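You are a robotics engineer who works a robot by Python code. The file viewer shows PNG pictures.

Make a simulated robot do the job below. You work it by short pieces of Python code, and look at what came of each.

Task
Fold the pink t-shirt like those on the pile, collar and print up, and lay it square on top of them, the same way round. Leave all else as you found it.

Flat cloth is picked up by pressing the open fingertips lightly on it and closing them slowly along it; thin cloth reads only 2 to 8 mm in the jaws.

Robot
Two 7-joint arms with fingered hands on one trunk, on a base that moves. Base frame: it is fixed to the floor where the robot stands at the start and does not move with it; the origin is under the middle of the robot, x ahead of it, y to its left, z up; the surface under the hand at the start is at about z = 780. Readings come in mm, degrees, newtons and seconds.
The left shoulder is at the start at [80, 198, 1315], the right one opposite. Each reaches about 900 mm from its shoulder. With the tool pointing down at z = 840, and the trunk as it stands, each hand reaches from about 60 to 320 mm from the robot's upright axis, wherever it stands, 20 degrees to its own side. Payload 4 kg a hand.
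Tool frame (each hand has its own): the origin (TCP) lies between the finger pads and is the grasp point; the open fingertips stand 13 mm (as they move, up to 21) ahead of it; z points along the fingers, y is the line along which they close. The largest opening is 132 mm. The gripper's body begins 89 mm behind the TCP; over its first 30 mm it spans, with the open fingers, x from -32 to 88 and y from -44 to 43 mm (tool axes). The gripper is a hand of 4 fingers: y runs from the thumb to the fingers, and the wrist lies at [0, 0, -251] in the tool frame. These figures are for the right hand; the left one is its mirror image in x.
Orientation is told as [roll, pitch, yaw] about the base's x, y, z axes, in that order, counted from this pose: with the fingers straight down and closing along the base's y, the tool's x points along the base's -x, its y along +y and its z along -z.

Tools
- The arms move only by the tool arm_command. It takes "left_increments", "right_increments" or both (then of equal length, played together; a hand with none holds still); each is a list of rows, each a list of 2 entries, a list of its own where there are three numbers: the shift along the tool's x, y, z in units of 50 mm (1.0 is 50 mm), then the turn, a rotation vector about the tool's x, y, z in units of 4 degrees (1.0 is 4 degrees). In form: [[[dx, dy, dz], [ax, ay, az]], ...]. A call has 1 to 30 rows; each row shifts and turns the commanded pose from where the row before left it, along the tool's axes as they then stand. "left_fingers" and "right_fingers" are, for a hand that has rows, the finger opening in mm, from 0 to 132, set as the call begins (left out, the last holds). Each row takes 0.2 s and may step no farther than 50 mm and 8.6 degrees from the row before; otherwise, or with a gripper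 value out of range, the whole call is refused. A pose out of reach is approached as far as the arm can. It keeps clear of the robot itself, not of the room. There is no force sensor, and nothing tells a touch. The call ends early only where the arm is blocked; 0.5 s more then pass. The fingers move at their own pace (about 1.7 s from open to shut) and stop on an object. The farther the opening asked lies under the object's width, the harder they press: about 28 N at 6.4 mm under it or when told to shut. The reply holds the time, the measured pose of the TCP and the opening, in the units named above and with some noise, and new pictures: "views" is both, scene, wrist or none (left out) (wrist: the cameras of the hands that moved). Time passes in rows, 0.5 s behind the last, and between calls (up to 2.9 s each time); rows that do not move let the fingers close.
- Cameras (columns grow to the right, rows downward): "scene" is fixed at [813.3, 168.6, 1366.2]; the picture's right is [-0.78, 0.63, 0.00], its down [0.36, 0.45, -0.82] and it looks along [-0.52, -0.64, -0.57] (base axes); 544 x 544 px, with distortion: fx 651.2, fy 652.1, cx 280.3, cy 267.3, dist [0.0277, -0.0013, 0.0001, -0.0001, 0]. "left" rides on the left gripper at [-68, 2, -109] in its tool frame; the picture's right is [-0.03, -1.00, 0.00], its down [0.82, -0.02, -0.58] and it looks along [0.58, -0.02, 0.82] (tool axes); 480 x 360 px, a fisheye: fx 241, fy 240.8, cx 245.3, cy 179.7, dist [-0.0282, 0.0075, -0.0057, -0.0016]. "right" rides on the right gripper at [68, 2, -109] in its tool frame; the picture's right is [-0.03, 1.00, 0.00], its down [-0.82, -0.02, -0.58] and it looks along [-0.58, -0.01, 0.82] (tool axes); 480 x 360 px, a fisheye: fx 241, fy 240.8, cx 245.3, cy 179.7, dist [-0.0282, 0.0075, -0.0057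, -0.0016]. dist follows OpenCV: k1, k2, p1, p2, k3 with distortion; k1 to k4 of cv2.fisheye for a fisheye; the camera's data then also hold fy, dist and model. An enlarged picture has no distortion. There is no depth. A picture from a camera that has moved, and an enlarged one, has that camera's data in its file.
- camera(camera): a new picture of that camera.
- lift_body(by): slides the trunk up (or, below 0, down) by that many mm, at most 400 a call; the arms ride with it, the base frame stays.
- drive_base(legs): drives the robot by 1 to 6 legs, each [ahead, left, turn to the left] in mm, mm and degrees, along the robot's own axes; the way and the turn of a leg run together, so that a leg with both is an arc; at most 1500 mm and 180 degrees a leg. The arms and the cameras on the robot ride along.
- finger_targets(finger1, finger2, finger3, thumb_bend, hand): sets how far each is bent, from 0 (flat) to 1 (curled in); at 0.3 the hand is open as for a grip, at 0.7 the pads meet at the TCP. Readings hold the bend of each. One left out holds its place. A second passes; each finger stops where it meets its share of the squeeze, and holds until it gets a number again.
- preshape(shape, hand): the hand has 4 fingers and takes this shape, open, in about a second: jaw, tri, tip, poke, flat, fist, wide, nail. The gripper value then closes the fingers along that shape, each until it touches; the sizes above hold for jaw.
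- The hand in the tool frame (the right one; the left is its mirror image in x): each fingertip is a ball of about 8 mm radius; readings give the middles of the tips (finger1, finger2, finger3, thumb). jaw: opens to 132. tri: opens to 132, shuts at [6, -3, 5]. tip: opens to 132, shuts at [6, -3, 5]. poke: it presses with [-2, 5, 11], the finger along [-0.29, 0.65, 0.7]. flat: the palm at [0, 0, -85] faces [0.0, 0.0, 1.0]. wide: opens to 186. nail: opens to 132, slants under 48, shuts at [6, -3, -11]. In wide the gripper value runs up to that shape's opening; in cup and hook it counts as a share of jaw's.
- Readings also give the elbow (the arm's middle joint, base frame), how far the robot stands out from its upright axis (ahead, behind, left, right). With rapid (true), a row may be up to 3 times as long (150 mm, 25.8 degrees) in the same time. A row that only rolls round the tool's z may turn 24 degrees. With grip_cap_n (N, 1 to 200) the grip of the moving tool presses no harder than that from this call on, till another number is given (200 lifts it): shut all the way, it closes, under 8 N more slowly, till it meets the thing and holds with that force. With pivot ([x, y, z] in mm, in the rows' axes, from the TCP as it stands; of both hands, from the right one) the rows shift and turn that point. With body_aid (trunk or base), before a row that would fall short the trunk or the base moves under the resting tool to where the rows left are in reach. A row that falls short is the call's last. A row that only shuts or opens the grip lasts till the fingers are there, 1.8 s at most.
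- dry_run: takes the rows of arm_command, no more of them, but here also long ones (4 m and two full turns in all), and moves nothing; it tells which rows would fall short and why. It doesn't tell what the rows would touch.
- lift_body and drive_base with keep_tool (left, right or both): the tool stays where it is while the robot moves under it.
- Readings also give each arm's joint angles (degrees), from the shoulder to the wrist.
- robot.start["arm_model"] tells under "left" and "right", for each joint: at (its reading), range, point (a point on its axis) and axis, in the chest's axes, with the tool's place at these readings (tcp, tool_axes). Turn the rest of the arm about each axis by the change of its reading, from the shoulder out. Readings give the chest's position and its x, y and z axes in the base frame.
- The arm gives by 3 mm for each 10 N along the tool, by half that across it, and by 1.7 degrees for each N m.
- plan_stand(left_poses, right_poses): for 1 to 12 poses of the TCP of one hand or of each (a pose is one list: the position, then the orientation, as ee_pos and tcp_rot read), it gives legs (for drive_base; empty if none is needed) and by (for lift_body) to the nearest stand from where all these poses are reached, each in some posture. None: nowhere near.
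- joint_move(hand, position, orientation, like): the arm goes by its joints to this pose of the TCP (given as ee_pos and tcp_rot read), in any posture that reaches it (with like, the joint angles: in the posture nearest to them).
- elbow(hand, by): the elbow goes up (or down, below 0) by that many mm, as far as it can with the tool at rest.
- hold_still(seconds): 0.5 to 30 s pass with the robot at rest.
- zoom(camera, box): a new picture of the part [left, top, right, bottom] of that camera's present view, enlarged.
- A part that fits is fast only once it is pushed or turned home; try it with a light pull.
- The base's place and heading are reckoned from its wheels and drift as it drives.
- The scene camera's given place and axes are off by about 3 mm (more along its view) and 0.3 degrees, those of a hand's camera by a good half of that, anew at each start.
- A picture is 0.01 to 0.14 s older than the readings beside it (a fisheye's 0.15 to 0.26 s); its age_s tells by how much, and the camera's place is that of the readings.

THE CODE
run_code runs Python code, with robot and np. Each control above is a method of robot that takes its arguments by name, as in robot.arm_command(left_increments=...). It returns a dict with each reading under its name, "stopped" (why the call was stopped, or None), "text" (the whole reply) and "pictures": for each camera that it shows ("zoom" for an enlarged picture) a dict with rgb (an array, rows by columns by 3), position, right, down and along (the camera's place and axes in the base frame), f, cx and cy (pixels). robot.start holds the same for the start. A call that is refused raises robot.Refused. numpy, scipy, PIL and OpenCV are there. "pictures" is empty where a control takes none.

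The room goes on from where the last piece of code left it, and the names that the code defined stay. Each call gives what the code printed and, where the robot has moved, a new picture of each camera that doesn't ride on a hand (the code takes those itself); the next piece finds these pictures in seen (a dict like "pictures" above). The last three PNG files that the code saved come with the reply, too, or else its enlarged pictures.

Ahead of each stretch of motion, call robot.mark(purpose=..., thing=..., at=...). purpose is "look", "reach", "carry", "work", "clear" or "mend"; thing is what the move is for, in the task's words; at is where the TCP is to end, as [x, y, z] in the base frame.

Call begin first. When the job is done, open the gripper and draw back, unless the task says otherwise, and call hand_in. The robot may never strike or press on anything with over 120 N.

Request:
begin()

```text
The code runs in /workdir/runs/start0.
t: 0.0
left_ee_pos: [383.8, -60.8, 996.3]
left_tcp_rot: [-0.1, 0.0, 0.0]
left_grip_width: 132.2
left_shape: jaw
left_bend: [0.3, 0.3, 0.3, 0.3]
left_fingertips: [[-18.3, 73.5, 5.2], [17.9, 73.7, 4.6], [17.7, -73.9, 5.1], [-18.2, -74.4, 4.7]]
left_joint angles: [-40.3, -21.0, 91.9, 47.1, 106.3, 163.4, -123.5]
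left_elbow: [163.3, 123.5, 1136.2]
right_ee_pos: [360.6, -389.3, 979.7]
right_tcp_rot: [-0.1, -0.1, 0.0]
right_grip_width: 131.9
right_shape: jaw
right_bend: [0.3, 0.3, 0.3, 0.3]
right_fingertips: [[17.6, 73.8, 4.5], [-18.5, 74.4, 5.0], [-17.8, -74.1, 5.6], [18.3, -74.0, 4.7]]
right_joint angles: [34.4, -39.8, 95.2, 62.8, 105.8, 163.9, -18.6]
right_elbow: [123.2, -226.5, 1117.9]
trunk travel left (down, up): [-724.0, 116.0]
robot x, y, heading: [-2.2, 1.2, -0.0]
stands out: [479.0, 275.0, 315.0, 472.0]
chest position: [2.1, -0.6, 1314.2]
chest axes: [[1.0, 0.0, -0.0013], [0.0, 1.0, 0.001], [0.0013, -0.001, 1.0]]
at 0 s; pictures: scene
```

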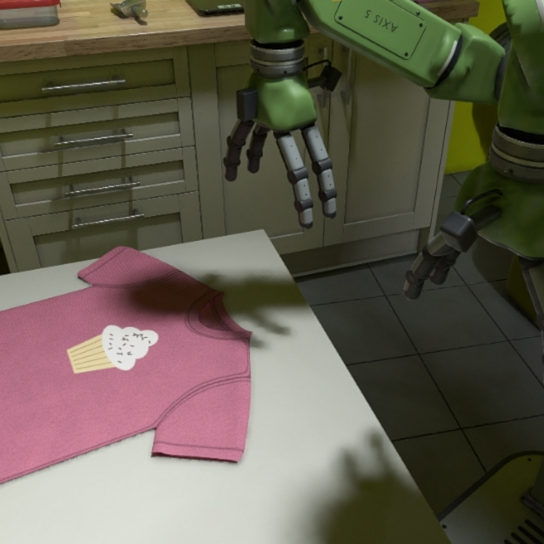

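```python
from PIL import Image
import json
print({k:(v if k not in('pictures','text') else '...') for k,v in robot.start.items()})
pics={}
for c in ['scene','left','right']:
    r=robot.camera(camera=c)
    p=r['pictures'][c]; pics[c]=p
    print(c,{k:v for k,v in p.items() if k!='rgb'})
    im=Image.fromarray(p['rgb']); im=im.resize((im.width*2,im.height*2),Image.LANCZOS); im.save(f'{c}.png')
```

```text
{'stopped': None, 'text': '...', 't': 0.0, 'left_ee_pos': [383.8, -60.8, 996.3], 'left_tcp_rot': [-0.1, 0.0, 0.0], 'left_grip_width': 132.2, 'left_shape': 'jaw', 'left_bend': [0.3, 0.3, 0.3, 0.3], 'left_fingertips': [[-18.3, 73.5, 5.2], [17.9, 73.7, 4.6], [17.7, -73.9, 5.1], [-18.2, -74.4, 4.7]], 'left_joint angles': [-40.3, -21.0, 91.9, 47.1, 106.3, 163.4, -123.5], 'left_elbow': [163.3, 123.5, 1136.2], 'right_ee_pos': [360.6, -389.3, 979.7], 'right_tcp_rot': [-0.1, -0.1, 0.0], 'right_grip_width': 131.9, 'right_shape': 'jaw', 'right_bend': [0.3, 0.3, 0.3, 0.3], 'right_fingertips': [[17.6, 73.8, 4.5], [-18.5, 74.4, 5.0], [-17.8, -74.1, 5.6], [18.3, -74.0, 4.7]], 'right_joint angles': [34.4, -39.8, 95.2, 62.8, 105.8, 163.9, -18.6], 'right_elbow': [123.2, -226.5, 1117.9], 'trunk travel left (down, up)': [-724.0, 116.0], 'robot x, y, heading': [-2.2, 1.2, -0.0], 'stands out': [479.0, 275.0, 315.0, 472.0], 'chest position': [2.1, -0.6, 1314.2], 'chest axes': [[1.0, 0.0, -0.0013], [0.0, 1.0, 0.001], [0.0013, -0.001, 1.0]], 'pictures': '...', 'arm_model': {'left': {'at': [-40.26, -21.03, 91.93, 47.15, 106.27, 163.41, -123.49], 'range': [[-107.0, 107.0], [-66.0, 124.0], [-26.0, 95.0], [2.0, 147.0], [-164.0, 164.0], [-164.0, 164.0], [-172.0, 172.0]], 'point': [[78.1, 198.9, 100.1], [78.3, 198.8, 0.1], [32.5, 237.6, -156.8], [162.6, 127.4, -177.4], [241.3, 60.8, -163.1], [380.9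, -57.5, -65.3], [381.1, -57.6, -135.3]], 'axis': [[-0.0013, 0.001, 1.0], [-0.6462, -0.7631, -0.0001], [-0.6462, -0.7631, -0.0001], [-0.6462, -0.7631, -0.0001], [-0.6729, 0.5699, -0.4717], [-0.479, 0.7235, 0.4971], [-0.0026, 0.0026, 1.0]], 'slides': [False, False, False, False, False, False, False], 'tcp': [381.5, -58.1, -316.6], 'tool_axes': [[-1.0, 0.0001, -0.0026], [0.0001, 1.0, -0.0026], [0.0026, -0.0026, -1.0]]}, 'right': {'at': [34.43, -39.79, 95.15, 62.77, 105.83, 163.87, -18.61], 'range': [[-107.0, 107.0], [-66.0, 124.0], [-26.0, 95.0], [2.0, 147.0], [-164.0, 164.0], [-164.0, 164.0], [-172.0, 172.0]], 'point': [[78.1, -196.2, 100.5], [78.3, -196.3, 0.4], [-10.2, -135.6, -128.8], [120.7, -225.4, -194.3], [205.8, -283.7, -179.9], [356.5, -387.0, -81.8], [356.7, -387.2, -151.8]], 'axis': [[0.0013, -0.001, -1.0], [-0.5655, -0.8248, 0.0], [-0.5655, -0.8248, 0.0], [-0.5655, -0.8248, 0.0], [0.7267, -0.4982, 0.473], [0.822, -0.2772, -0.4974], [0.0028, -0.0018, -1.0]], 'slides': [False, False, False, False, False, False, False], 'tcp': [357.2, -387.5, -333.1], 'tool_axes': [[-1.0, 0.0, -0.0027], [0.0, 1.0, -0.0018], [0.0028, -0.0018, -1.0]]}}}
scene {'position': array([ 813.3,  168.6, 1366.2]), 'right': array([-0.7769,  0.6296,  0.    ]), 'down': array([ 0.3619,  0.4465, -0.8183]), 'along': array([-0.5152, -0.6358, -0.5748]), 'f': 651.2, 'cx': 280.3, 'cy': 267.3, 'fy': 652.1, 'dist': array([ 0.0277, -0.0013,  0.0001, -0.0001,  0.    ]), 'model': 'radial', 'age_s': 0.104}
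left {'position': array([ 452. ,  -58.6, 1105.8]), 'right': array([ 0.026 , -0.9997,  0.001 ]), 'down': array([-0.815 , -0.0206,  0.5791]), 'along': array([-0.5789, -0.0159, -0.8152]), 'f': 241.0, 'cx': 245.3, 'cy': 179.7, 'fy': 240.8, 'dist': array([-0.0282,  0.0075, -0.0057, -0.0016]), 'model': 'fisheye', 'age_s': 0.218}
right {'position': array([ 292.1, -387.8, 1088.9]), 'right': array([ 2.580e-02,  9.997e-01, -4.000e-04]), 'down': array([ 0.8159, -0.0208,  0.5778]), 'along': array([ 0.5776, -0.0153, -0.8162]), 'f': 241.0, 'cx': 245.3, 'cy': 179.7, 'fy': 240.8, 'dist': array([-0.0282,  0.0075, -0.0057, -0.0016]), 'model': 'fisheye', 'age_s': 0.184}
at 0 s; pictures: scene.png, left.png, right.png
```

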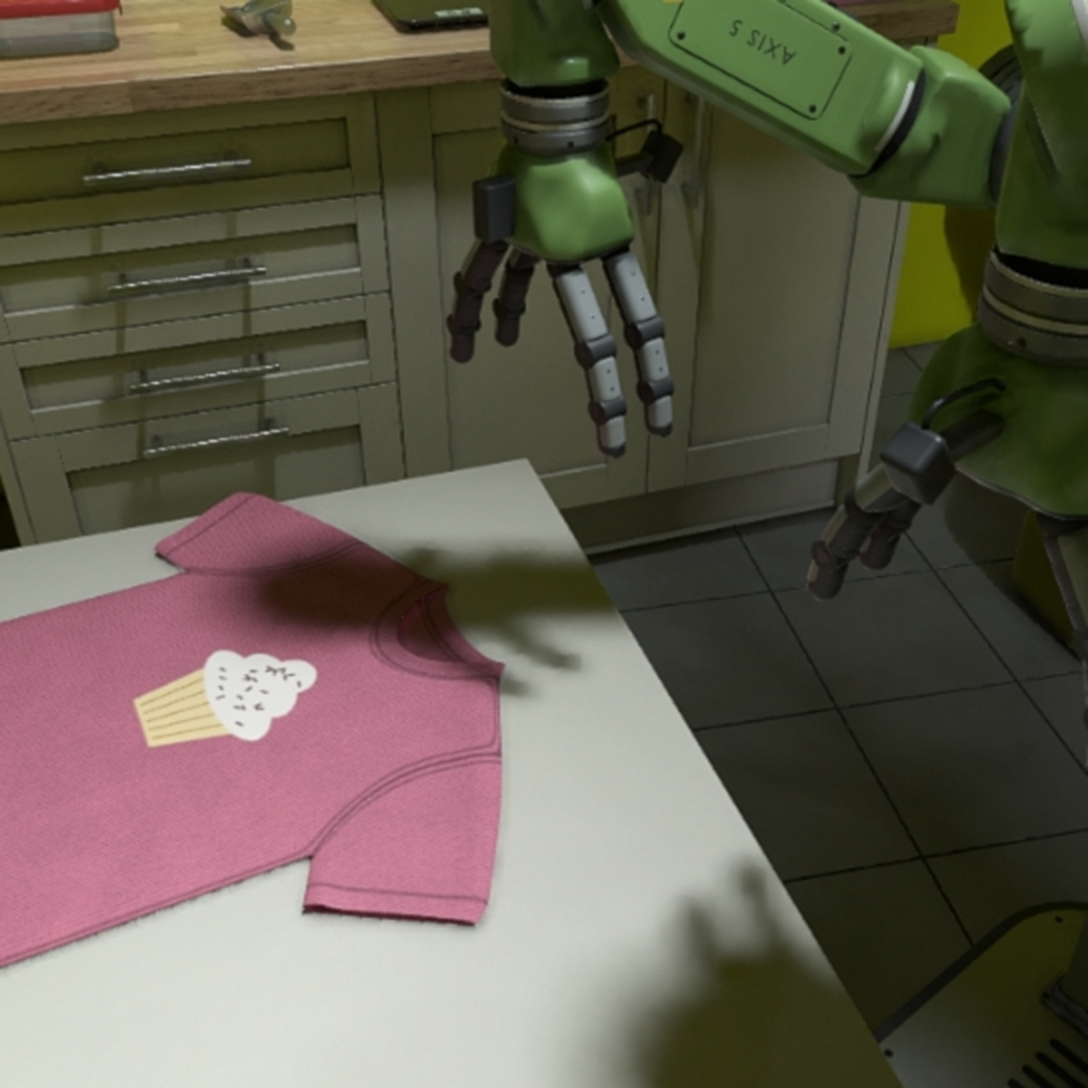

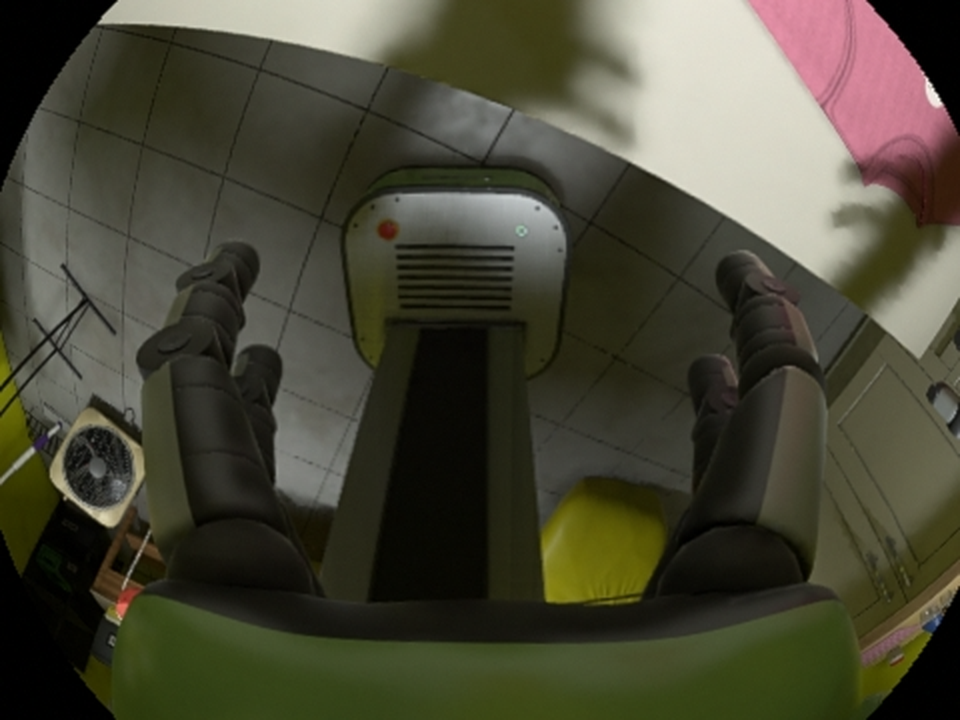

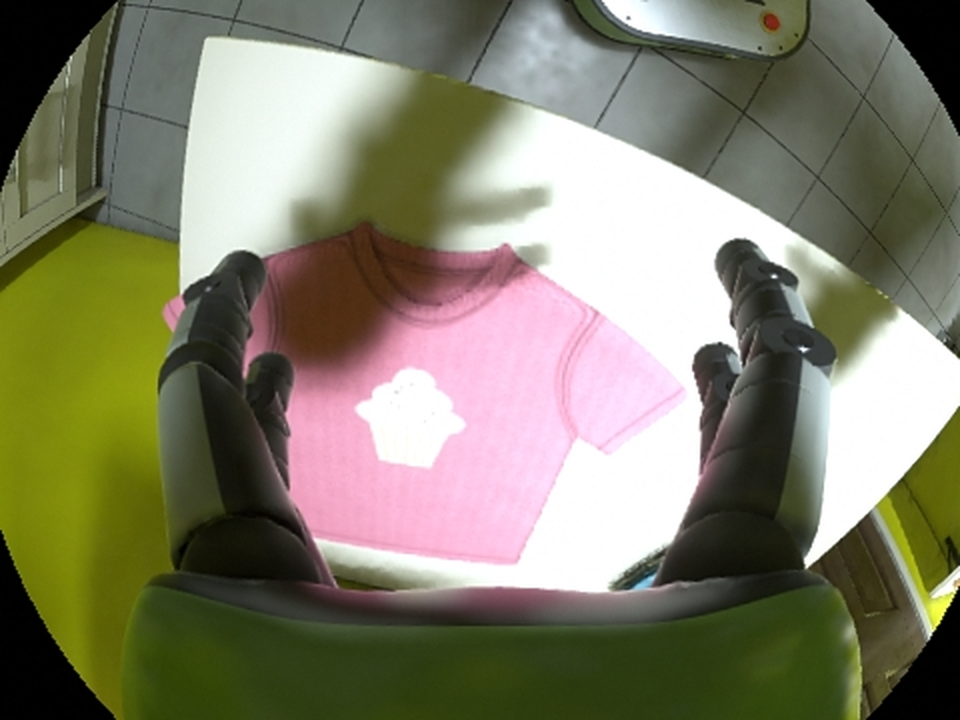

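```python
import cv2
from scipy.spatial.transform import Rotation as Rot
from PIL import ImageDraw
def proj(p,P):
    P=np.asarray(P,float); d=P-np.asarray(p['position'])
    X=d@p['right']; Y=d@p['down']; Z=d@p['along']
    m=p.get('model',None); fy=p.get('fy',p['f']); k=p.get('dist',None)
    if m=='fisheye':
        r=np.hypot(X,Y); th=np.arctan2(r,Z); thd=th*(1+k[0]*th**2+k[1]*th**4+k[2]*th**6+k[3]*th**8)
        u=p['cx']+p['f']*thd*X/np.maximum(r,1e-9); v=p['cy']+fy*thd*Y/np.maximum(r,1e-9)
        u=np.where(th>1.3,-1e4,u)
    else:
        x=X/Z;y=Y/Z
        if k is not None and len(k)>=5:
            r2=x*x+y*y; s=1+k[0]*r2+k[1]*r2**2+k[4]*r2**3
            x,y=x*s+2*k[2]*x*y+k[3]*(r2+2*x*x), y*s+k[2]*(r2+2*y*y)+2*k[3]*x*y
        u=p['cx']+p['f']*x; v=p['cy']+fy*y
        u=np.where(Z<=0,-1e4,u)
    return np.stack([u,v],-1)
def ray(p,u,v):
    m=p.get('model',None); fy=p.get('fy',p['f']); k=p.get('dist',None)
    K=np.array([[p['f'],0,p['cx']],[0,fy,p['cy']],[0,0,1.]])
    pt=np.array([[[u,v]]],float)
    if m=='fisheye': x,y=cv2.fisheye.undistortPoints(pt,K,np.array(k,float).reshape(4,1))[0,0]
    elif k is not None and len(k)>=5: x,y=cv2.undistortPoints(pt,K,np.array(k,float))[0,0]
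    else: x=(u-p['cx'])/p['f']; y=(v-p['cy'])/fy
    d=x*np.asarray(p['right'])+y*np.asarray(p['down'])+np.asarray(p['along'])
    return d/np.linalg.norm(d)
def hit(p,u,v,z=780):
    d=ray(p,u,v); o=np.asarray(p['position']); return o+d*(z-o[2])/d[2]
def tri(obs):
    A=np.zeros((3,3));b=np.zeros(3)
    for p,u,v in obs:
        d=ray(p,u,v);M=np.eye(3)-np.outer(d,d);A+=M;b+=M@np.asarray(p['position'])
    X=np.linalg.solve(A,b)
    return X,[np.round(proj(p,X)-[u,v],1) for p,u,v in obs]
def ortho(p,xr=(100,1200),yr=(-900,500),z=780,s=0.8,grid=100,name=None):
    # x up, y left
    H=int((xr[1]-xr[0])*s);W=int((yr[1]-yr[0])*s)
    xs=xr[1]-(np.arange(H)+.5)/s; ys=yr[1]-(np.arange(W)+.5)/s
    X,Y=np.meshgrid(xs,ys,indexing='ij')
    uv=proj(p,np.stack([X,Y,np.full_like(X,z)],-1)).astype(np.float32)
    im=cv2.remap(p['rgb'],uv[...,0],uv[...,1],cv2.INTER_CUBIC)
    im=Image.fromarray(im);d=ImageDraw.Draw(im)
    if grid:
        for x in range(int(np.ceil(xr[0]/grid))*grid,int(xr[1])+1,grid):
            d.line([(0,(xr[1]-x)*s),(W,(xr[1]-x)*s)],fill=(0,160,255),width=1); d.text((2,(xr[1]-x)*s+1),f'x{x}',fill=(255,0,0))
        for y in range(int(np.ceil(yr[0]/grid))*grid,int(yr[1])+1,grid):
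            d.line([((yr[1]-y)*s,0),((yr[1]-y)*s,H)],fill=(0,160,255),width=1); d.text(((yr[1]-y)*s+2,2),f'y{y}',fill=(255,0,0))
    if name: im.save(name)
    return im
for c in pics: ortho(pics[c],name=f'o_{c}.png')
```

```text
at 0 s; pictures: o_scene.png, o_left.png, o_right.png
```

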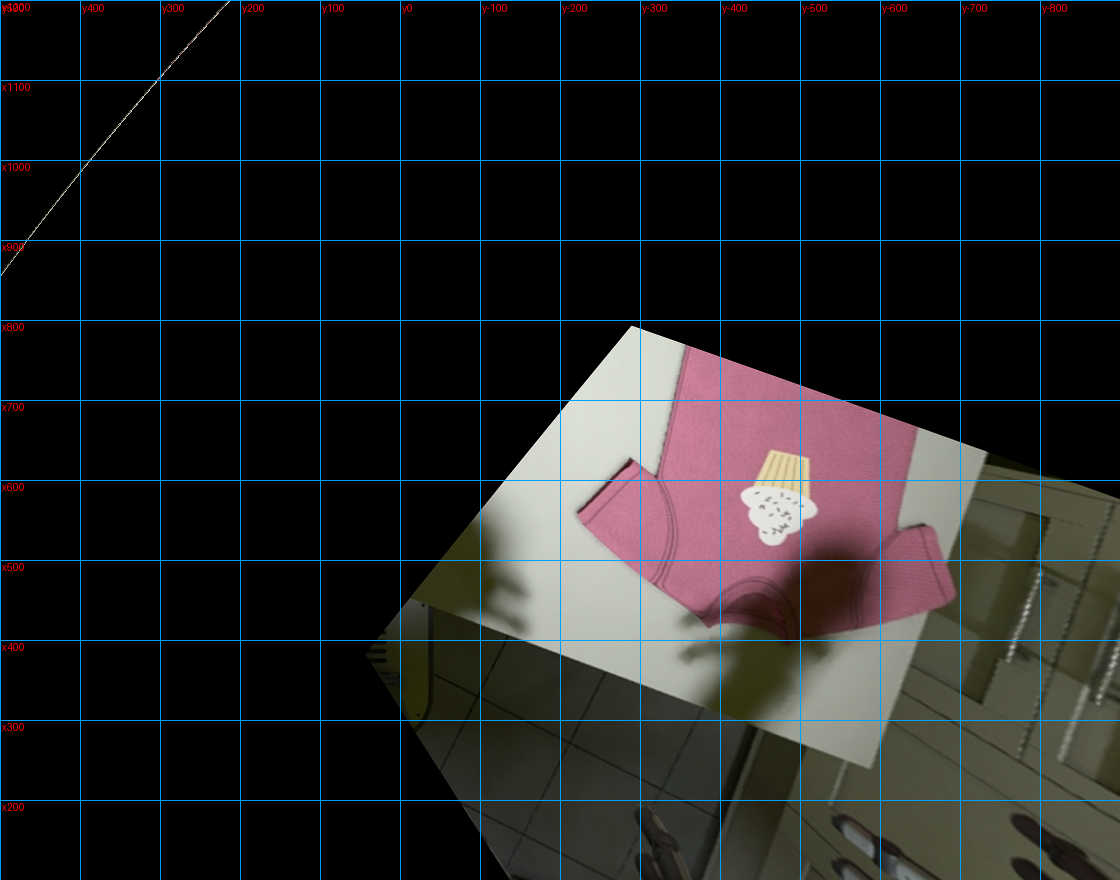

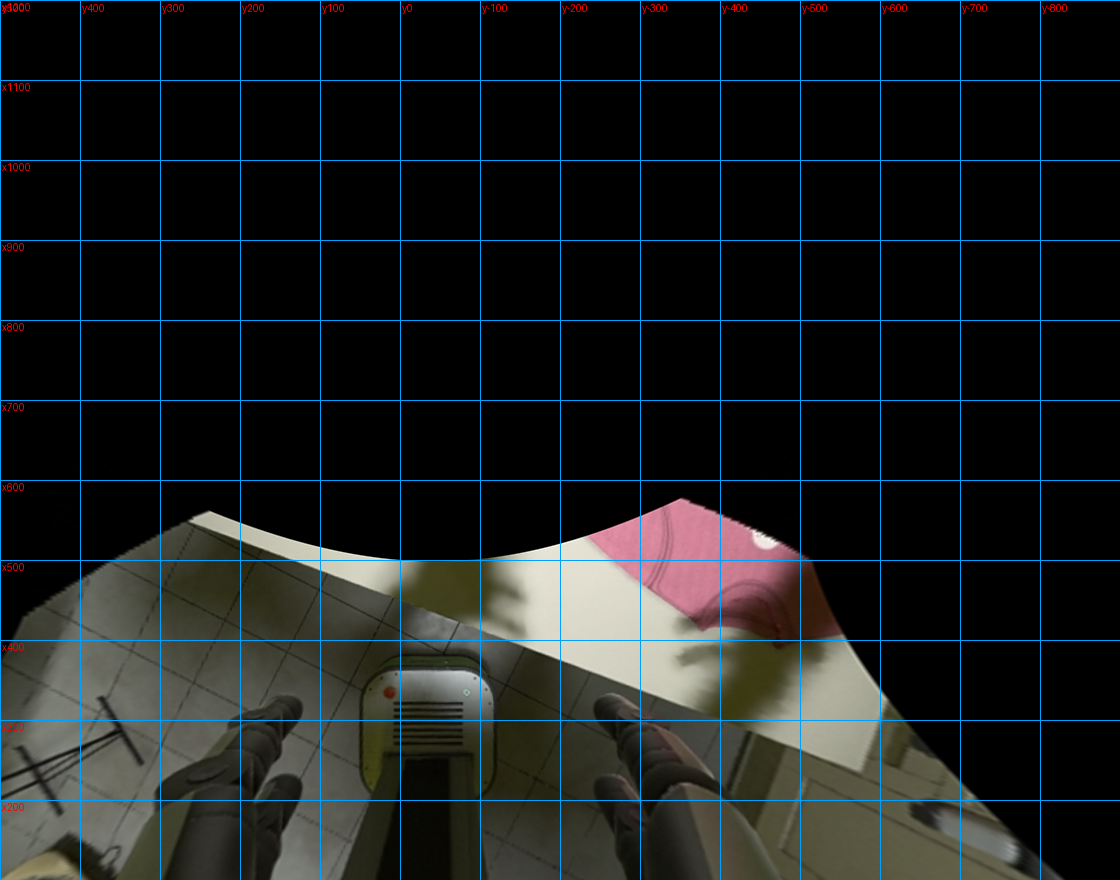

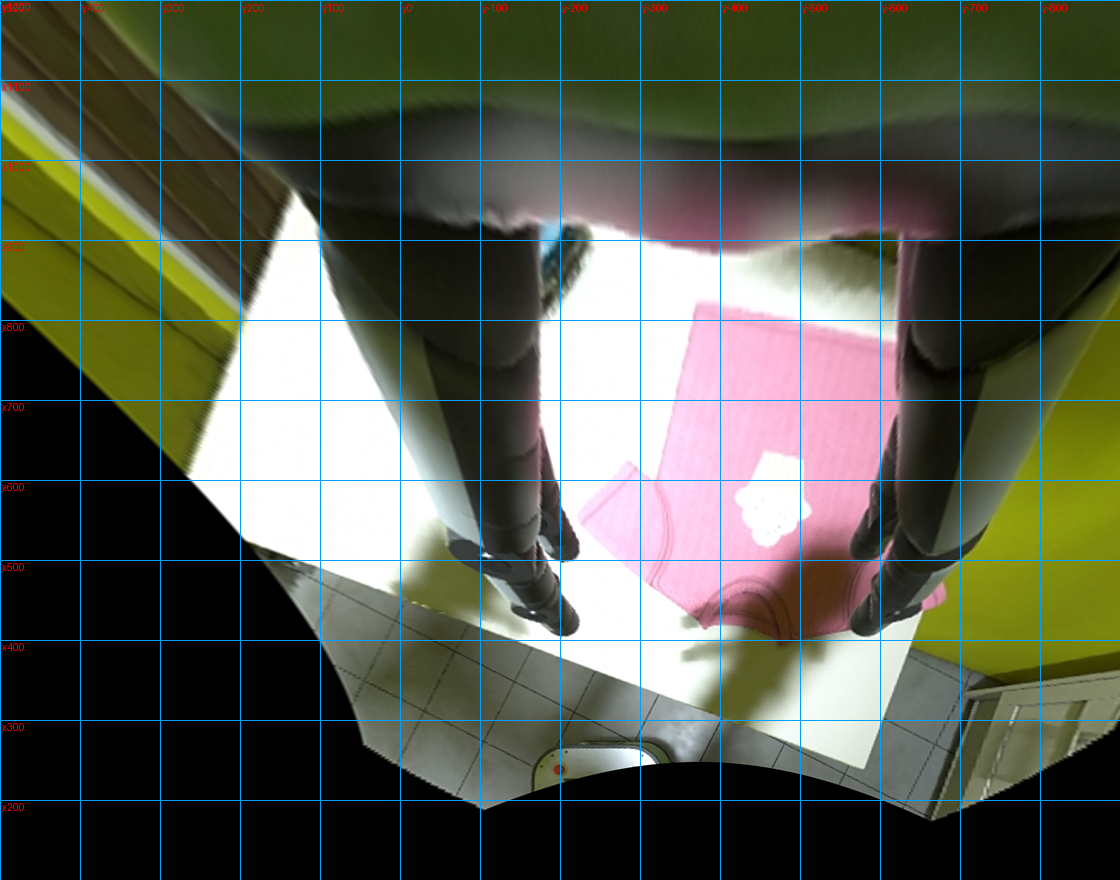

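```python
r=robot.zoom(camera='right',box=[270,230,390,320]); z1=r['pictures']['zoom']; print({k:v for k,v in z1.items() if k!='rgb'}, z1['rgb'].shape)
Image.fromarray(z1['rgb']).save('z1.png')
r=robot.zoom(camera='scene',box=[0,220,300,520]); z2=r['pictures']['zoom']; print({k:v for k,v in z2.items() if k!='rgb'}, z2['rgb'].shape)
Image.fromarray(z2['rgb']).save('z2.png')
```

```text
{'position': array([ 292.1, -387.8, 1088.9]), 'right': array([ 2.580e-02,  9.997e-01, -4.000e-04]), 'down': array([ 0.8159, -0.0208,  0.5778]), 'along': array([ 0.5776, -0.0153, -0.8162]), 'f': 668.9, 'cx': -70.1, 'cy': -98.2, 'age_s': 0.184} (480, 480, 3)
{'position': array([ 813.3,  168.6, 1366.2]), 'right': array([-0.7769,  0.6296,  0.    ]), 'down': array([ 0.3619,  0.4465, -0.8183]), 'along': array([-0.5152, -0.6358, -0.5748]), 'f': 1186.7, 'cx': 508.0, 'cy': 86.0, 'age_s': 0.104} (544, 544, 3)
at 0 s; pictures: z1.png, z2.png
```

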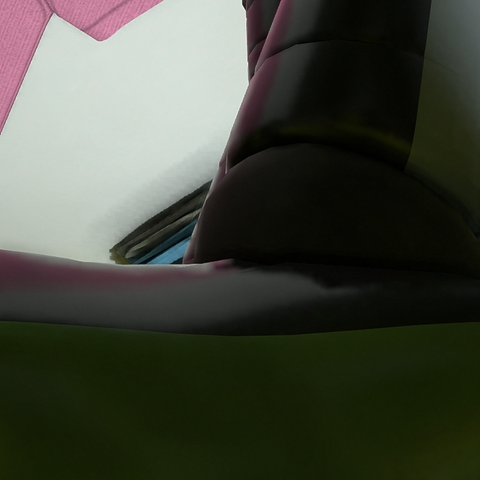

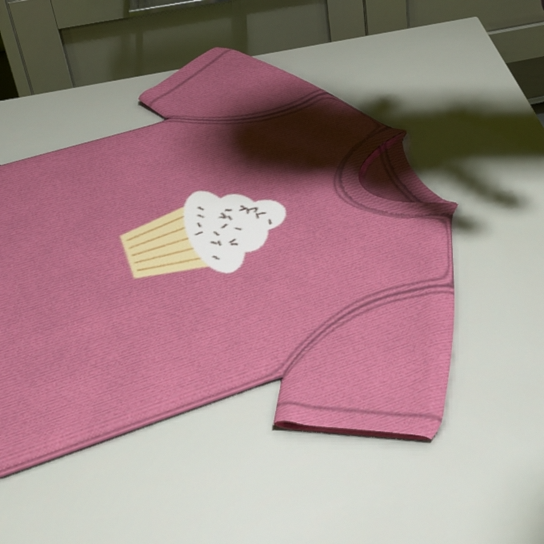

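```python
AM=robot.start['arm_model']
from scipy.optimize import least_squares
def fk(side,q,full=False):
    m=AM[side]; R=np.eye(3); t=np.zeros(3); pts=[]
    for i in range(7):
        a=np.array(m['axis'][i]); a=a/np.linalg.norm(a); p=np.array(m['point'][i])
        pts.append(R@p+t)
        th=np.radians(q[i]-m['at'][i]); K=np.array([[0,-a[2],a[1]],[a[2],0,-a[0]],[-a[1],a[0],0]])
        Ri=np.eye(3)+np.sin(th)*K+(1-np.cos(th))*K@K
        t=R@(p-Ri@p)+t; R=R@Ri
    P=R@np.array(m['tcp'])+t; T=R@np.array(m['tool_axes']).T
    return (P,T,pts) if full else (P,T)
R0=np.diag([-1.,1,-1])
def rpy2R(r): return Rot.from_euler('xyz',r,degrees=True).as_matrix()@R0
def R2rpy(R): return Rot.from_matrix(R@R0.T).as_euler('xyz',degrees=True)
def ik(side,P,R,q0=None,tries=1):
    m=AM[side]; lo,hi=np.array(m['range']).T
    q0=np.array(m['at'] if q0 is None else q0,float); best=None
    rng=np.random.default_rng(0)
    for k in range(tries):
        qs=q0 if k==0 else rng.uniform(lo,hi)
        def f(q):
            p,T=fk(side,q); return np.r_[p-P,200*Rot.from_matrix(T@R.T).as_rotvec(),0.002*(q-qs)]
        s=least_squares(f,np.clip(qs,lo+1.1,hi-1.1),bounds=(lo+1,hi-1),max_nfev=60)
        e=np.linalg.norm(s.fun[:6])
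        if best is None or e<best[1]: best=(s.x,e)
        if e<1: break
    return best
for side in ['left','right']:
    P,T,pts=fk(side,AM[side]['at'],True); print(side,P,np.round(pts))
import time
t0=time.time()
for cz in [1430,1315,1200,1100,1000]:
    print('chest z',cz)
    for y in [-400,-200,0,150]:
        q=None;row=''
        for x in range(250,901,50):
            q_,e=ik('right',np.array([x,y,795-cz]),rpy2R([0,0,0]),q)
            if e<2:q=q_
            row+=f' {x}' if e<2 else '  - '
        print(y,row)
print(time.time()-t0)
```

```text
left [ 381.5  -58.1 -316.6] [[  78.  199.  100.]
 [  78.  199.    0.]
 [  32.  238. -157.]
 [ 163.  127. -177.]
 [ 241.   61. -163.]
 [ 381.  -58.  -65.]
 [ 381.  -58. -135.]]
right [ 357.2 -387.5 -333.1] [[  78. -196.  100.]
 [  78. -196.    0.]
 [ -10. -136. -129.]
 [ 121. -225. -194.]
 [ 206. -284. -180.]
 [ 356. -387.  -82.]
 [ 357. -387. -152.]]
chest z 1430
-400  250 300 350 400 450 500 550  -   -   -   -   -   -   - 
-200  250 300 350 400 450 500 550 600  -   -   -   -   -   - 
0  250 300 350 400 450 500 550  -   -   -   -   -   -   - 
150  250 300 350 400 450  -   -   -   -   -   -   -   -   - 
chest z 1315
-400  250 300 350 400 450 500 550 600  -   -   -   -   -   - 
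-200  250 300 350 400 450 500 550 600 650  -   -   -   -   - 
0  250 300 350 400 450 500 550 600  -   -   -   -   -   - 
150  250 300 350 400 450 500 550  -   -   -   -   -   -   - 
chest z 1200
-400  250 300 350 400 450 500 550 600 650  -   -   -   -   - 
-200  250 300 350 400 450 500 550 600 650 700  -   -   -   - 
0  250 300 350 400 450 500 550 600 650  -   -   -   -   - 
150  250 300 350 400 450 500 550 600  -   -   -   -   -   - 
chest z 1100
-400   -   -   -   -  450 500 550 600 650  -   -   -   -   - 
-200   -   -   -   -   -  500 550 600 650 700  -   -   -   - 
0   -   -   -   -  450 500 550 600 650  -   -   -   -   - 
150   -  300 350 400 450 500 550 600  -   -   -   -   -   - 
chest z 1000
-400   -   -   -   -   -   -  550 600 650  -   -   -   -   - 
-200   -   -   -   -   -   -   -  600 650 700  -   -   -   - 
0   -   -   -   -   -   -  550 600 650  -   -   -   -   - 
150   -   -   -   -  450 500 550 600  -   -   -   -   -   - 
44.613805294036865
at 0 s; pictures: none, as the robot has not moved
```

```python
S,L,Rr=pics['scene'],pics['left'],pics['right']
print('button',tri([(L,388/2,229/2),(Rr,771/2,22/2)]))
print('table corner',tri([(S,527/2,459/2),(Rr,205/2,38/2),(L,921/2,358/2)]))
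print('collar L',tri([(S,503/2,664/2),(Rr,508/2,244/2),(L,864/2,183/2)]))
print('collar R',tri([(S,446/2,585/2),(Rr,367/2,222/2),(L,920/2,226/2)]))
print('armpit',tri([(S,311/2,857/2),(Rr,577/2,438/2)]))
print('cake',tri([(S,149/2,746/2),(Rr,431/2,468/2)]))
for uv in [(300,277),(420,255),(5,280)]: print('cupboard floor',hit(S,*uv,z=0))
for z in [150,250]:
    print([np.round(hit(L,u/2,v/2,z)) for u,v in [(455,168),(345,240),(568,240),(380,180),(540,180)]])
for uv in [(5,57),(100,50),(250,38)]: print('counter edge',hit(S,*uv,z=880))
```

```text
button (array([145.03977756, 125.68878996, 252.27602958]), [array([ 0.2, -0.4]), array([ 0.2, -0.3])])
table corner (array([ 239.16608878, -580.619277  ,  781.12162861]), [array([1.7, 0.4]), array([-1., -0.]), array([ 0.6, -0.9])])
collar L (array([ 414.47636913, -380.56093405,  779.95851712]), [array([2.6, 1.3]), array([-1. ,  0.1]), array([ 1.3, -0.6])])
collar R (array([ 393.40679147, -477.24641329,  781.38491031]), [array([2.9, 0.7]), array([-1.7,  0.5]), array([ 0.6, -1.2])])
armpit (array([ 602.79522684, -318.11838496,  779.12227625]), [array([1.3, 0.6]), array([-0.6,  0.6])])
cake (array([ 637.55006912, -456.10467292,  782.7729032 ]), [array([1.9, 1.5]), array([-1.1,  1.1])])
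cupboard floor [ -428.02102015 -1251.46080612     0.        ]
cupboard floor [ -868.21579813 -1075.31276251     0.        ]
cupboard floor [  393.7399615  -1894.65526432     0.        ]
[array([239.,   6., 150.]), array([ 83., 247., 150.]), array([  89., -234.,  150.]), array([216., 160., 150.]), array([ 218., -165.,  150.])]
[array([261.,  -1., 250.]), array([122., 215., 250.]), array([ 127., -215.,  250.]), array([241., 137., 250.]), array([ 243., -154.,  250.])]
counter edge [  339.17635895 -1451.95282549   880.        ]
counter edge [  138.52061688 -1365.00606225   880.        ]
counter edge [ -209.70698906 -1218.11389389   880.        ]
at 0 s; pictures: none, as the robot has not moved
```

```python
from scipy.spatial.transform import Slerp
from scipy.interpolate import CubicSpline, PchipInterpolator
last=dict(robot.start)
cmd={s:(np.array(last[s+'_ee_pos'],float),rpy2R(last[s+'_tcp_rot'])) for s in ['left','right']}
def upd(r,show=True):
    global last
    last.update({k:v for k,v in r.items() if k!='pictures'})
    if show:
        print('t',r.get('t'),'stopped',r.get('stopped'))
        for s in ['left','right']: print(' ',s,r.get(s+'_ee_pos'),r.get(s+'_tcp_rot'),'w',r.get(s+'_grip_width'),'q',r.get(s+'_joint angles'))
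        print('  base',r.get('robot x, y, heading'),'chest',r.get('chest position'))
    return r
def sync(sides=('left','right')):
    for s in sides: cmd[s]=(np.array(last[s+'_ee_pos'],float),rpy2R(last[s+'_tcp_rot']))
def rows_from(start,poses):
    P,R=start; rows=[]
    for P2,R2 in poses:
        d=R.T@(np.asarray(P2)-P); a=np.degrees(Rot.from_matrix(R.T@R2).as_rotvec())
        rows.append([list(map(float,d/50)),list(map(float,a/4))]); P,R=np.asarray(P2,float),R2
    return rows
def ease(n,a=0.25):
    t=(np.arange(n)+.5)/n; v=np.minimum(1,np.minimum(t,1-t)/a)**0.7 if a>0 else np.ones(n)
    return np.cumsum(v)/v.sum()
def path(start,wps,n,a=0.25,w=None):
    # smooth path through waypoints [(P,R)], n rows
    Ps=np.array([start[0]]+[p for p,_ in wps],float); Rs=Rot.from_matrix([start[1]]+[r for _,r in wps])
    if w is None:
        w=np.maximum(np.linalg.norm(np.diff(Ps,axis=0),axis=1),np.degrees((Rs[:-1].inv()*Rs[1:]).magnitude())*5)+1e-3
    k=np.r_[0,np.cumsum(w)]/np.sum(w); s=np.clip(ease(n,a),0,k[-1])
    f=PchipInterpolator(k,Ps); sl=Slerp(k,Rs)
    return [(f(x),sl(x).as_matrix()) for x in s]
def mk(paths):
    kw={}
    for s,ps in paths.items():
        rows=rows_from(cmd[s],ps); kw[s+'_increments']=rows
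    return kw
def stepinfo(paths):
    for k,rows in mk(paths).items():
        print(k,len(rows),'max step',round(max(np.linalg.norm(r[0]) for r in rows)*50,1),'deg',round(max(np.linalg.norm(r[1]) for r in rows)*4,1))
def dry(paths):
    stepinfo(paths); r=robot.dry_run(**mk(paths)); print(r['text'][:900]); return r
def go(paths,show=True,**kw):
    r=robot.arm_command(**mk(paths),**kw); upd(r,show)
    for s,ps in paths.items(): cmd[s]=(np.array(ps[-1][0],float),ps[-1][1])
    if r.get('stopped'): print(r['text'])
    return r
def shot(c,name=None,k=2):
    p=robot.camera(camera=c)['pictures'][c]
    if name:
        im=Image.fromarray(p['rgb']); im.resize((im.width*k,im.height*k),Image.LANCZOS).save(name)
    return p
def zoom(c,box,name=None,k=2):
    p=robot.zoom(camera=c,box=[int(round(b)) for b in box])['pictures']['zoom']
    if name:
        im=Image.fromarray(p['rgb']); im.resize((im.width*k,im.height*k),Image.LANCZOS).save(name)
    return p
tgt=np.array([680,-50,1020.]); 
pl={'left':path(cmd['left'],[(tgt,rpy2R([0,-50,-15]))],11)}
dry(pl)
```

```text
left_increments 11 max step 33.8 deg 5.9
every row is in reach
left fingertips at the last pose, as now bent (base frame): [[713.0, 19.0, 1032.0], [691.0, 25.0, 1004.0], [653.0, -118.0, 1004.0], [675.0, -124.0, 1032.0]]
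at 0 s; pictures: scene
```

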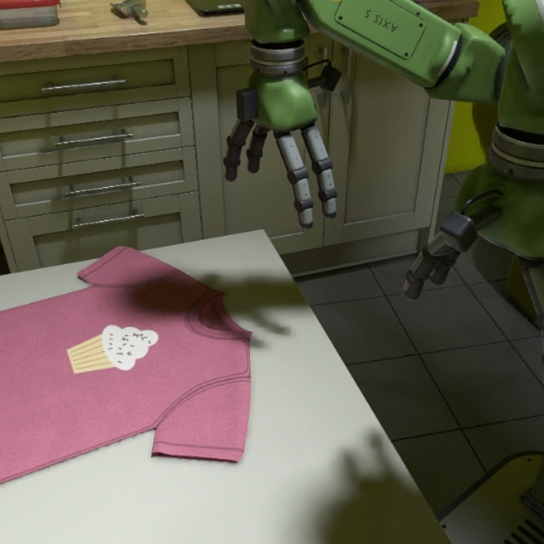

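```python
robot.mark(purpose='look',thing='the pile of folded t-shirts',at=[680,-50,1020])
go(pl)
pL1=shot('left','l.png')
ortho(pL1,name='o.png')
```

```text
t 3.3 stopped None
  left [678.7, -48.1, 1022.0] [0.2, -49.9, -15.1] w 132.2 q [-25.6, 5.2, 46.7, 66.6, 147.8, 82.0, -103.6]
  right [360.7, -389.4, 979.7] [0.0, 0.0, 0.0] w 131.9 q [34.5, -40.0, 95.6, 62.5, 105.7, 164.0, -18.8]
  base [-2.2, 1.2, -0.0] chest [1.8, -1.2, 1313.3]
at 3 s; pictures: scene, l.png, o.png
```

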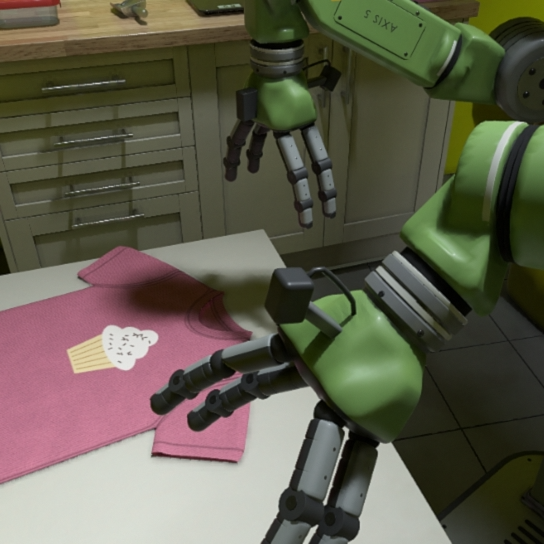

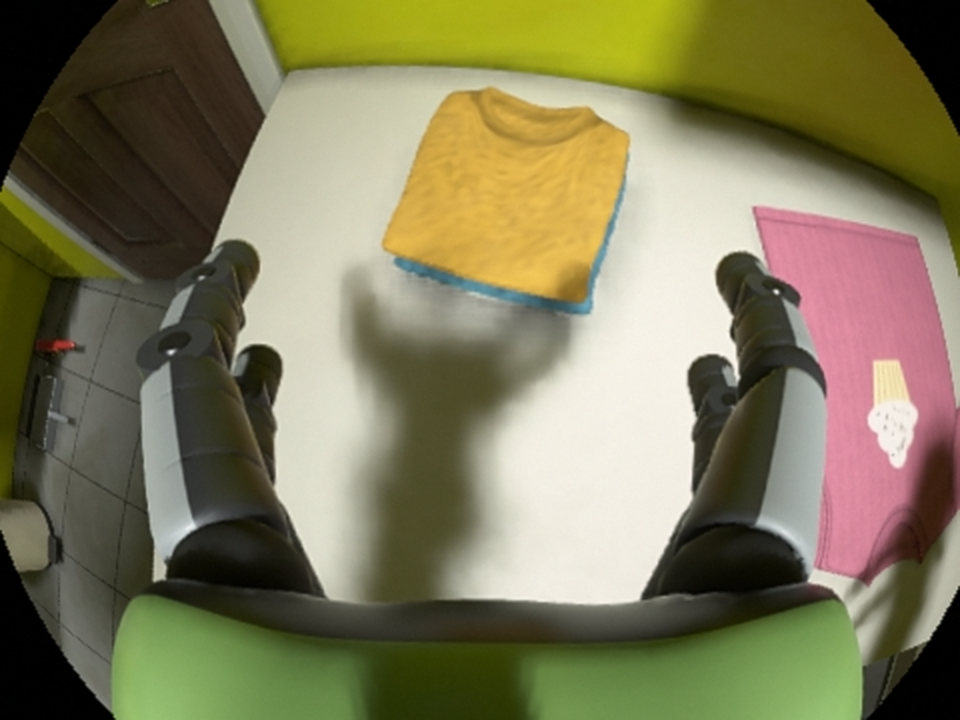

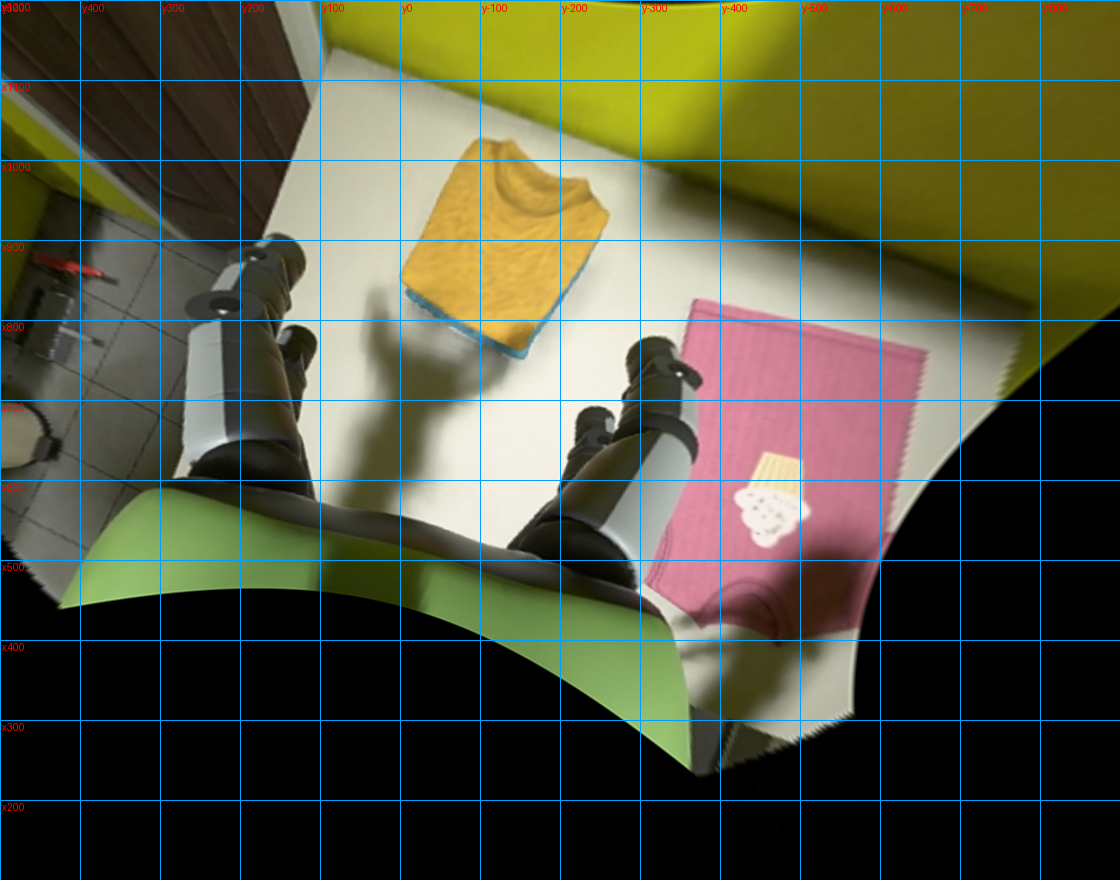

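```python
zp=zoom('left',[180,25,330,175],'z1.png')
zs=zoom('left',[360,90,480,300],'z2.png')
ortho(zp,xr=(700,1080),yr=(-300,60),z=815,s=2.5,grid=50,name='o.png')
```

```text
at 3 s; pictures: z1.png, z2.png, o.png
```

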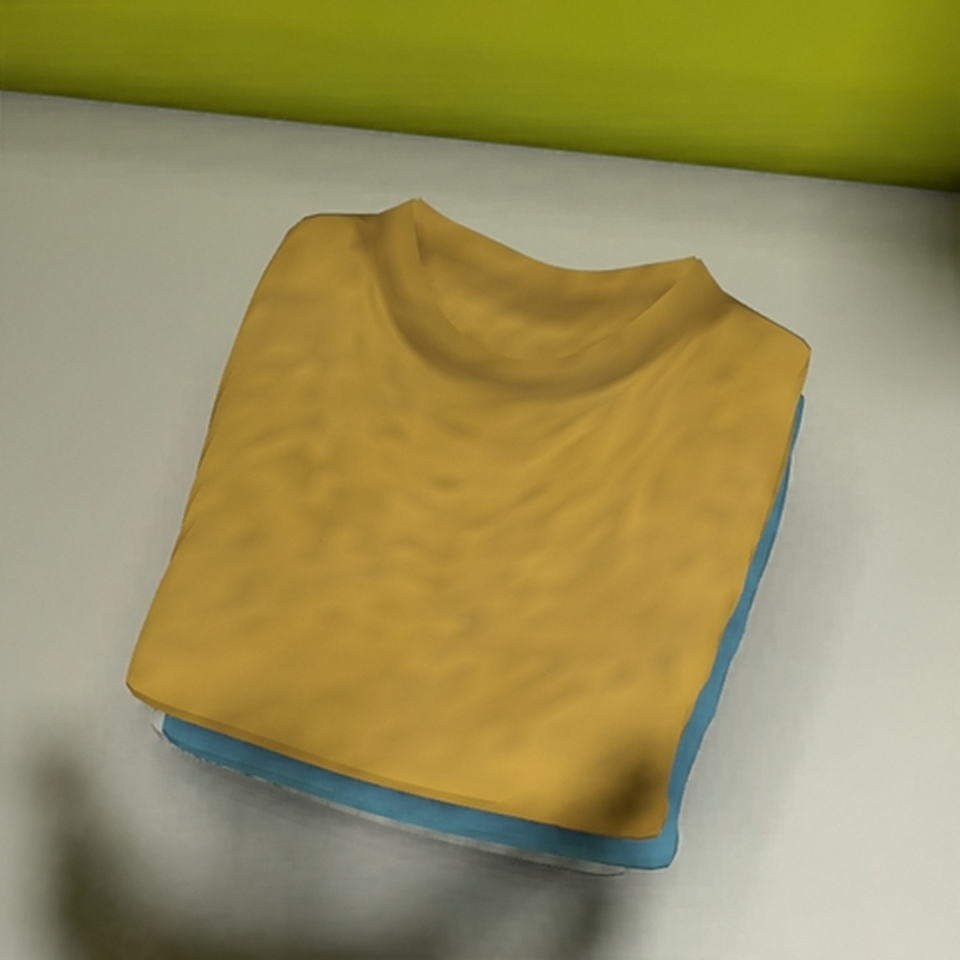

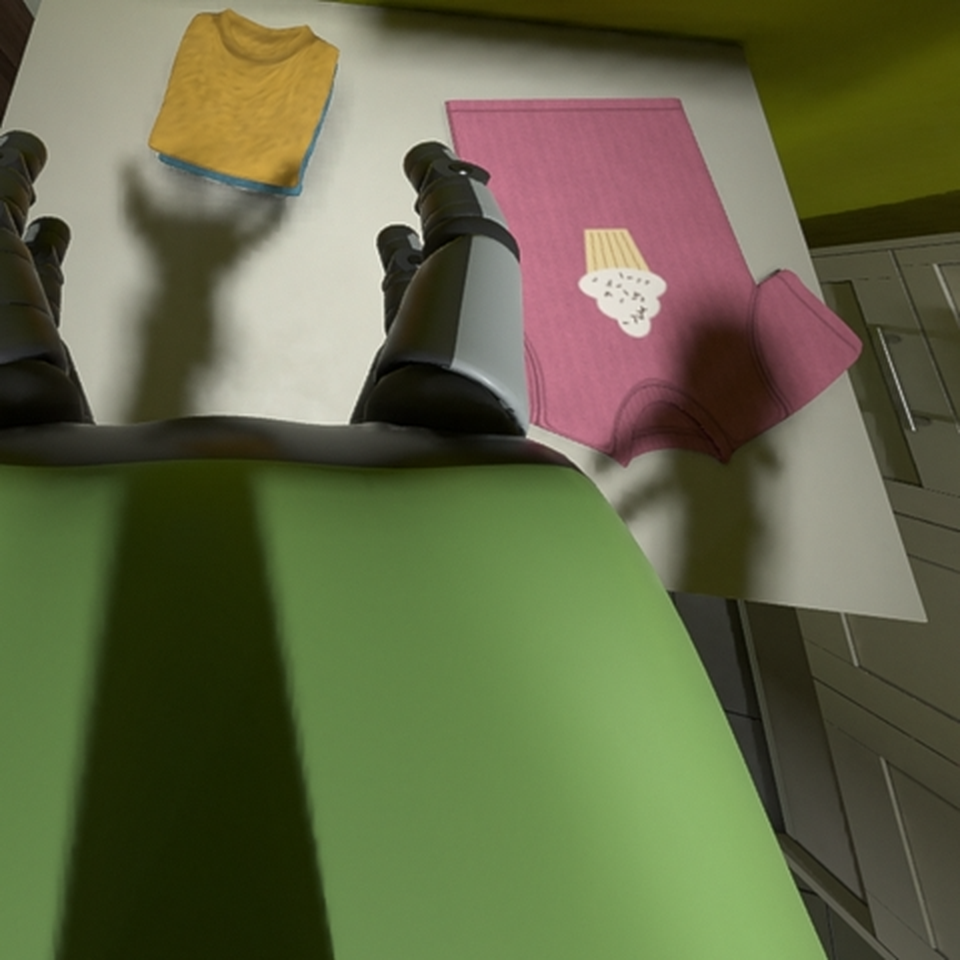

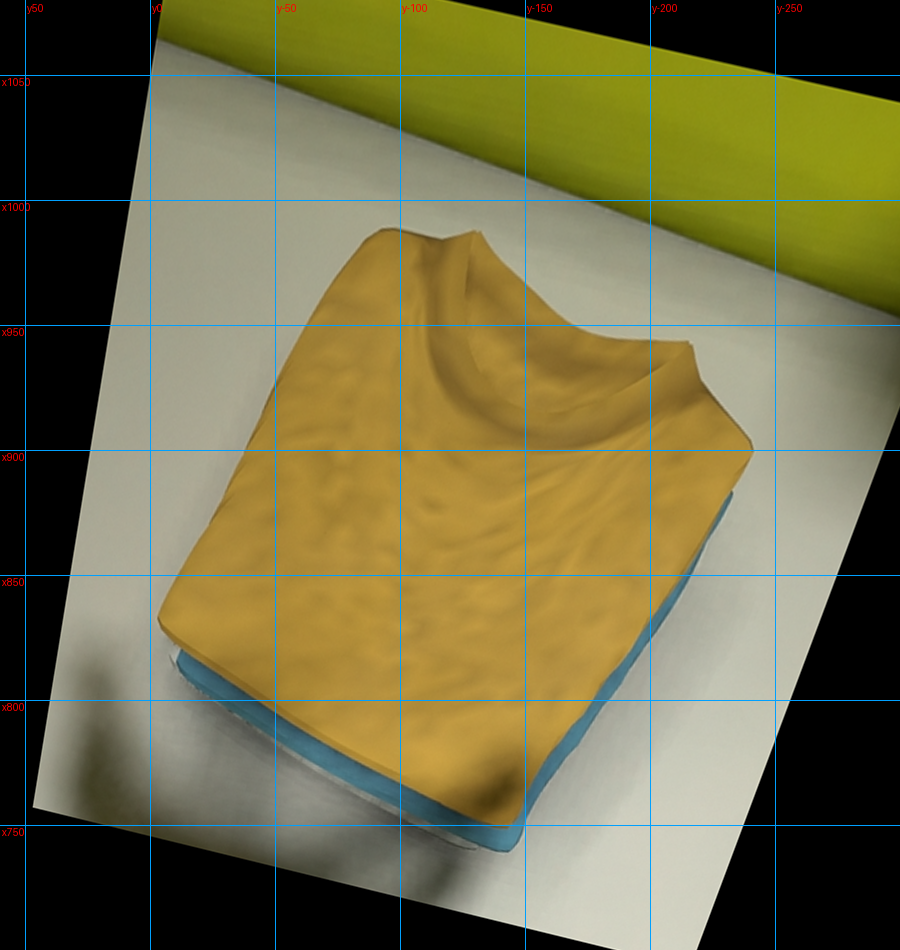

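```python
def ortho2(p,o,ang,ar,lr,z=781,s=2,grid=50,name=None,marks=()):
    # frame: origin o, a-axis at heading ang (up in picture), l-axis left
    a=np.array([np.cos(np.radians(ang)),np.sin(np.radians(ang))]); l=np.array([-a[1],a[0]])
    H=int((ar[1]-ar[0])*s);W=int((lr[1]-lr[0])*s)
    A,Lx=np.meshgrid(ar[1]-(np.arange(H)+.5)/s, lr[1]-(np.arange(W)+.5)/s,indexing='ij')
    XY=np.asarray(o)[:2]+A[...,None]*a+Lx[...,None]*l
    uv=proj(p,np.concatenate([XY,np.full((H,W,1),z)],-1)).astype(np.float32)
    im=Image.fromarray(cv2.remap(p['rgb'],uv[...,0],uv[...,1],cv2.INTER_CUBIC)); d=ImageDraw.Draw(im,'RGBA')
    if grid:
        for x in range(int(np.ceil(ar[0]/grid))*grid,int(ar[1])+1,grid):
            d.line([(0,(ar[1]-x)*s),(W,(ar[1]-x)*s)],fill=(0,200,255,110)); d.text((2,(ar[1]-x)*s+1),f'a{x}',fill=(255,0,0))
        for y in range(int(np.ceil(lr[0]/grid))*grid,int(lr[1])+1,grid):
            d.line([((lr[1]-y)*s,0),((lr[1]-y)*s,H)],fill=(0,200,255,110)); d.text(((lr[1]-y)*s+2,2),f'l{y}',fill=(255,0,0))
    for (ma,ml) in marks:
        x,y=(lr[1]-ml)*s,(ar[1]-ma)*s; d.ellipse([x-4,y-4,x+4,y+4],outline=(255,255,0),width=2)
    if name: im.save(name)
    return im
O=np.array([404,-429.]); ANG=-12.4
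ortho2(zs,O,ANG,(-30,440),(-270,270),name='a.png')
ortho2(z2,O,ANG,(-30,440),(-270,270),name='b.png')
ortho2(pics['right'],O,ANG,(-30,440),(-270,270),name='c.png')
```

```text
at 3 s; pictures: a.png, b.png, c.png
```

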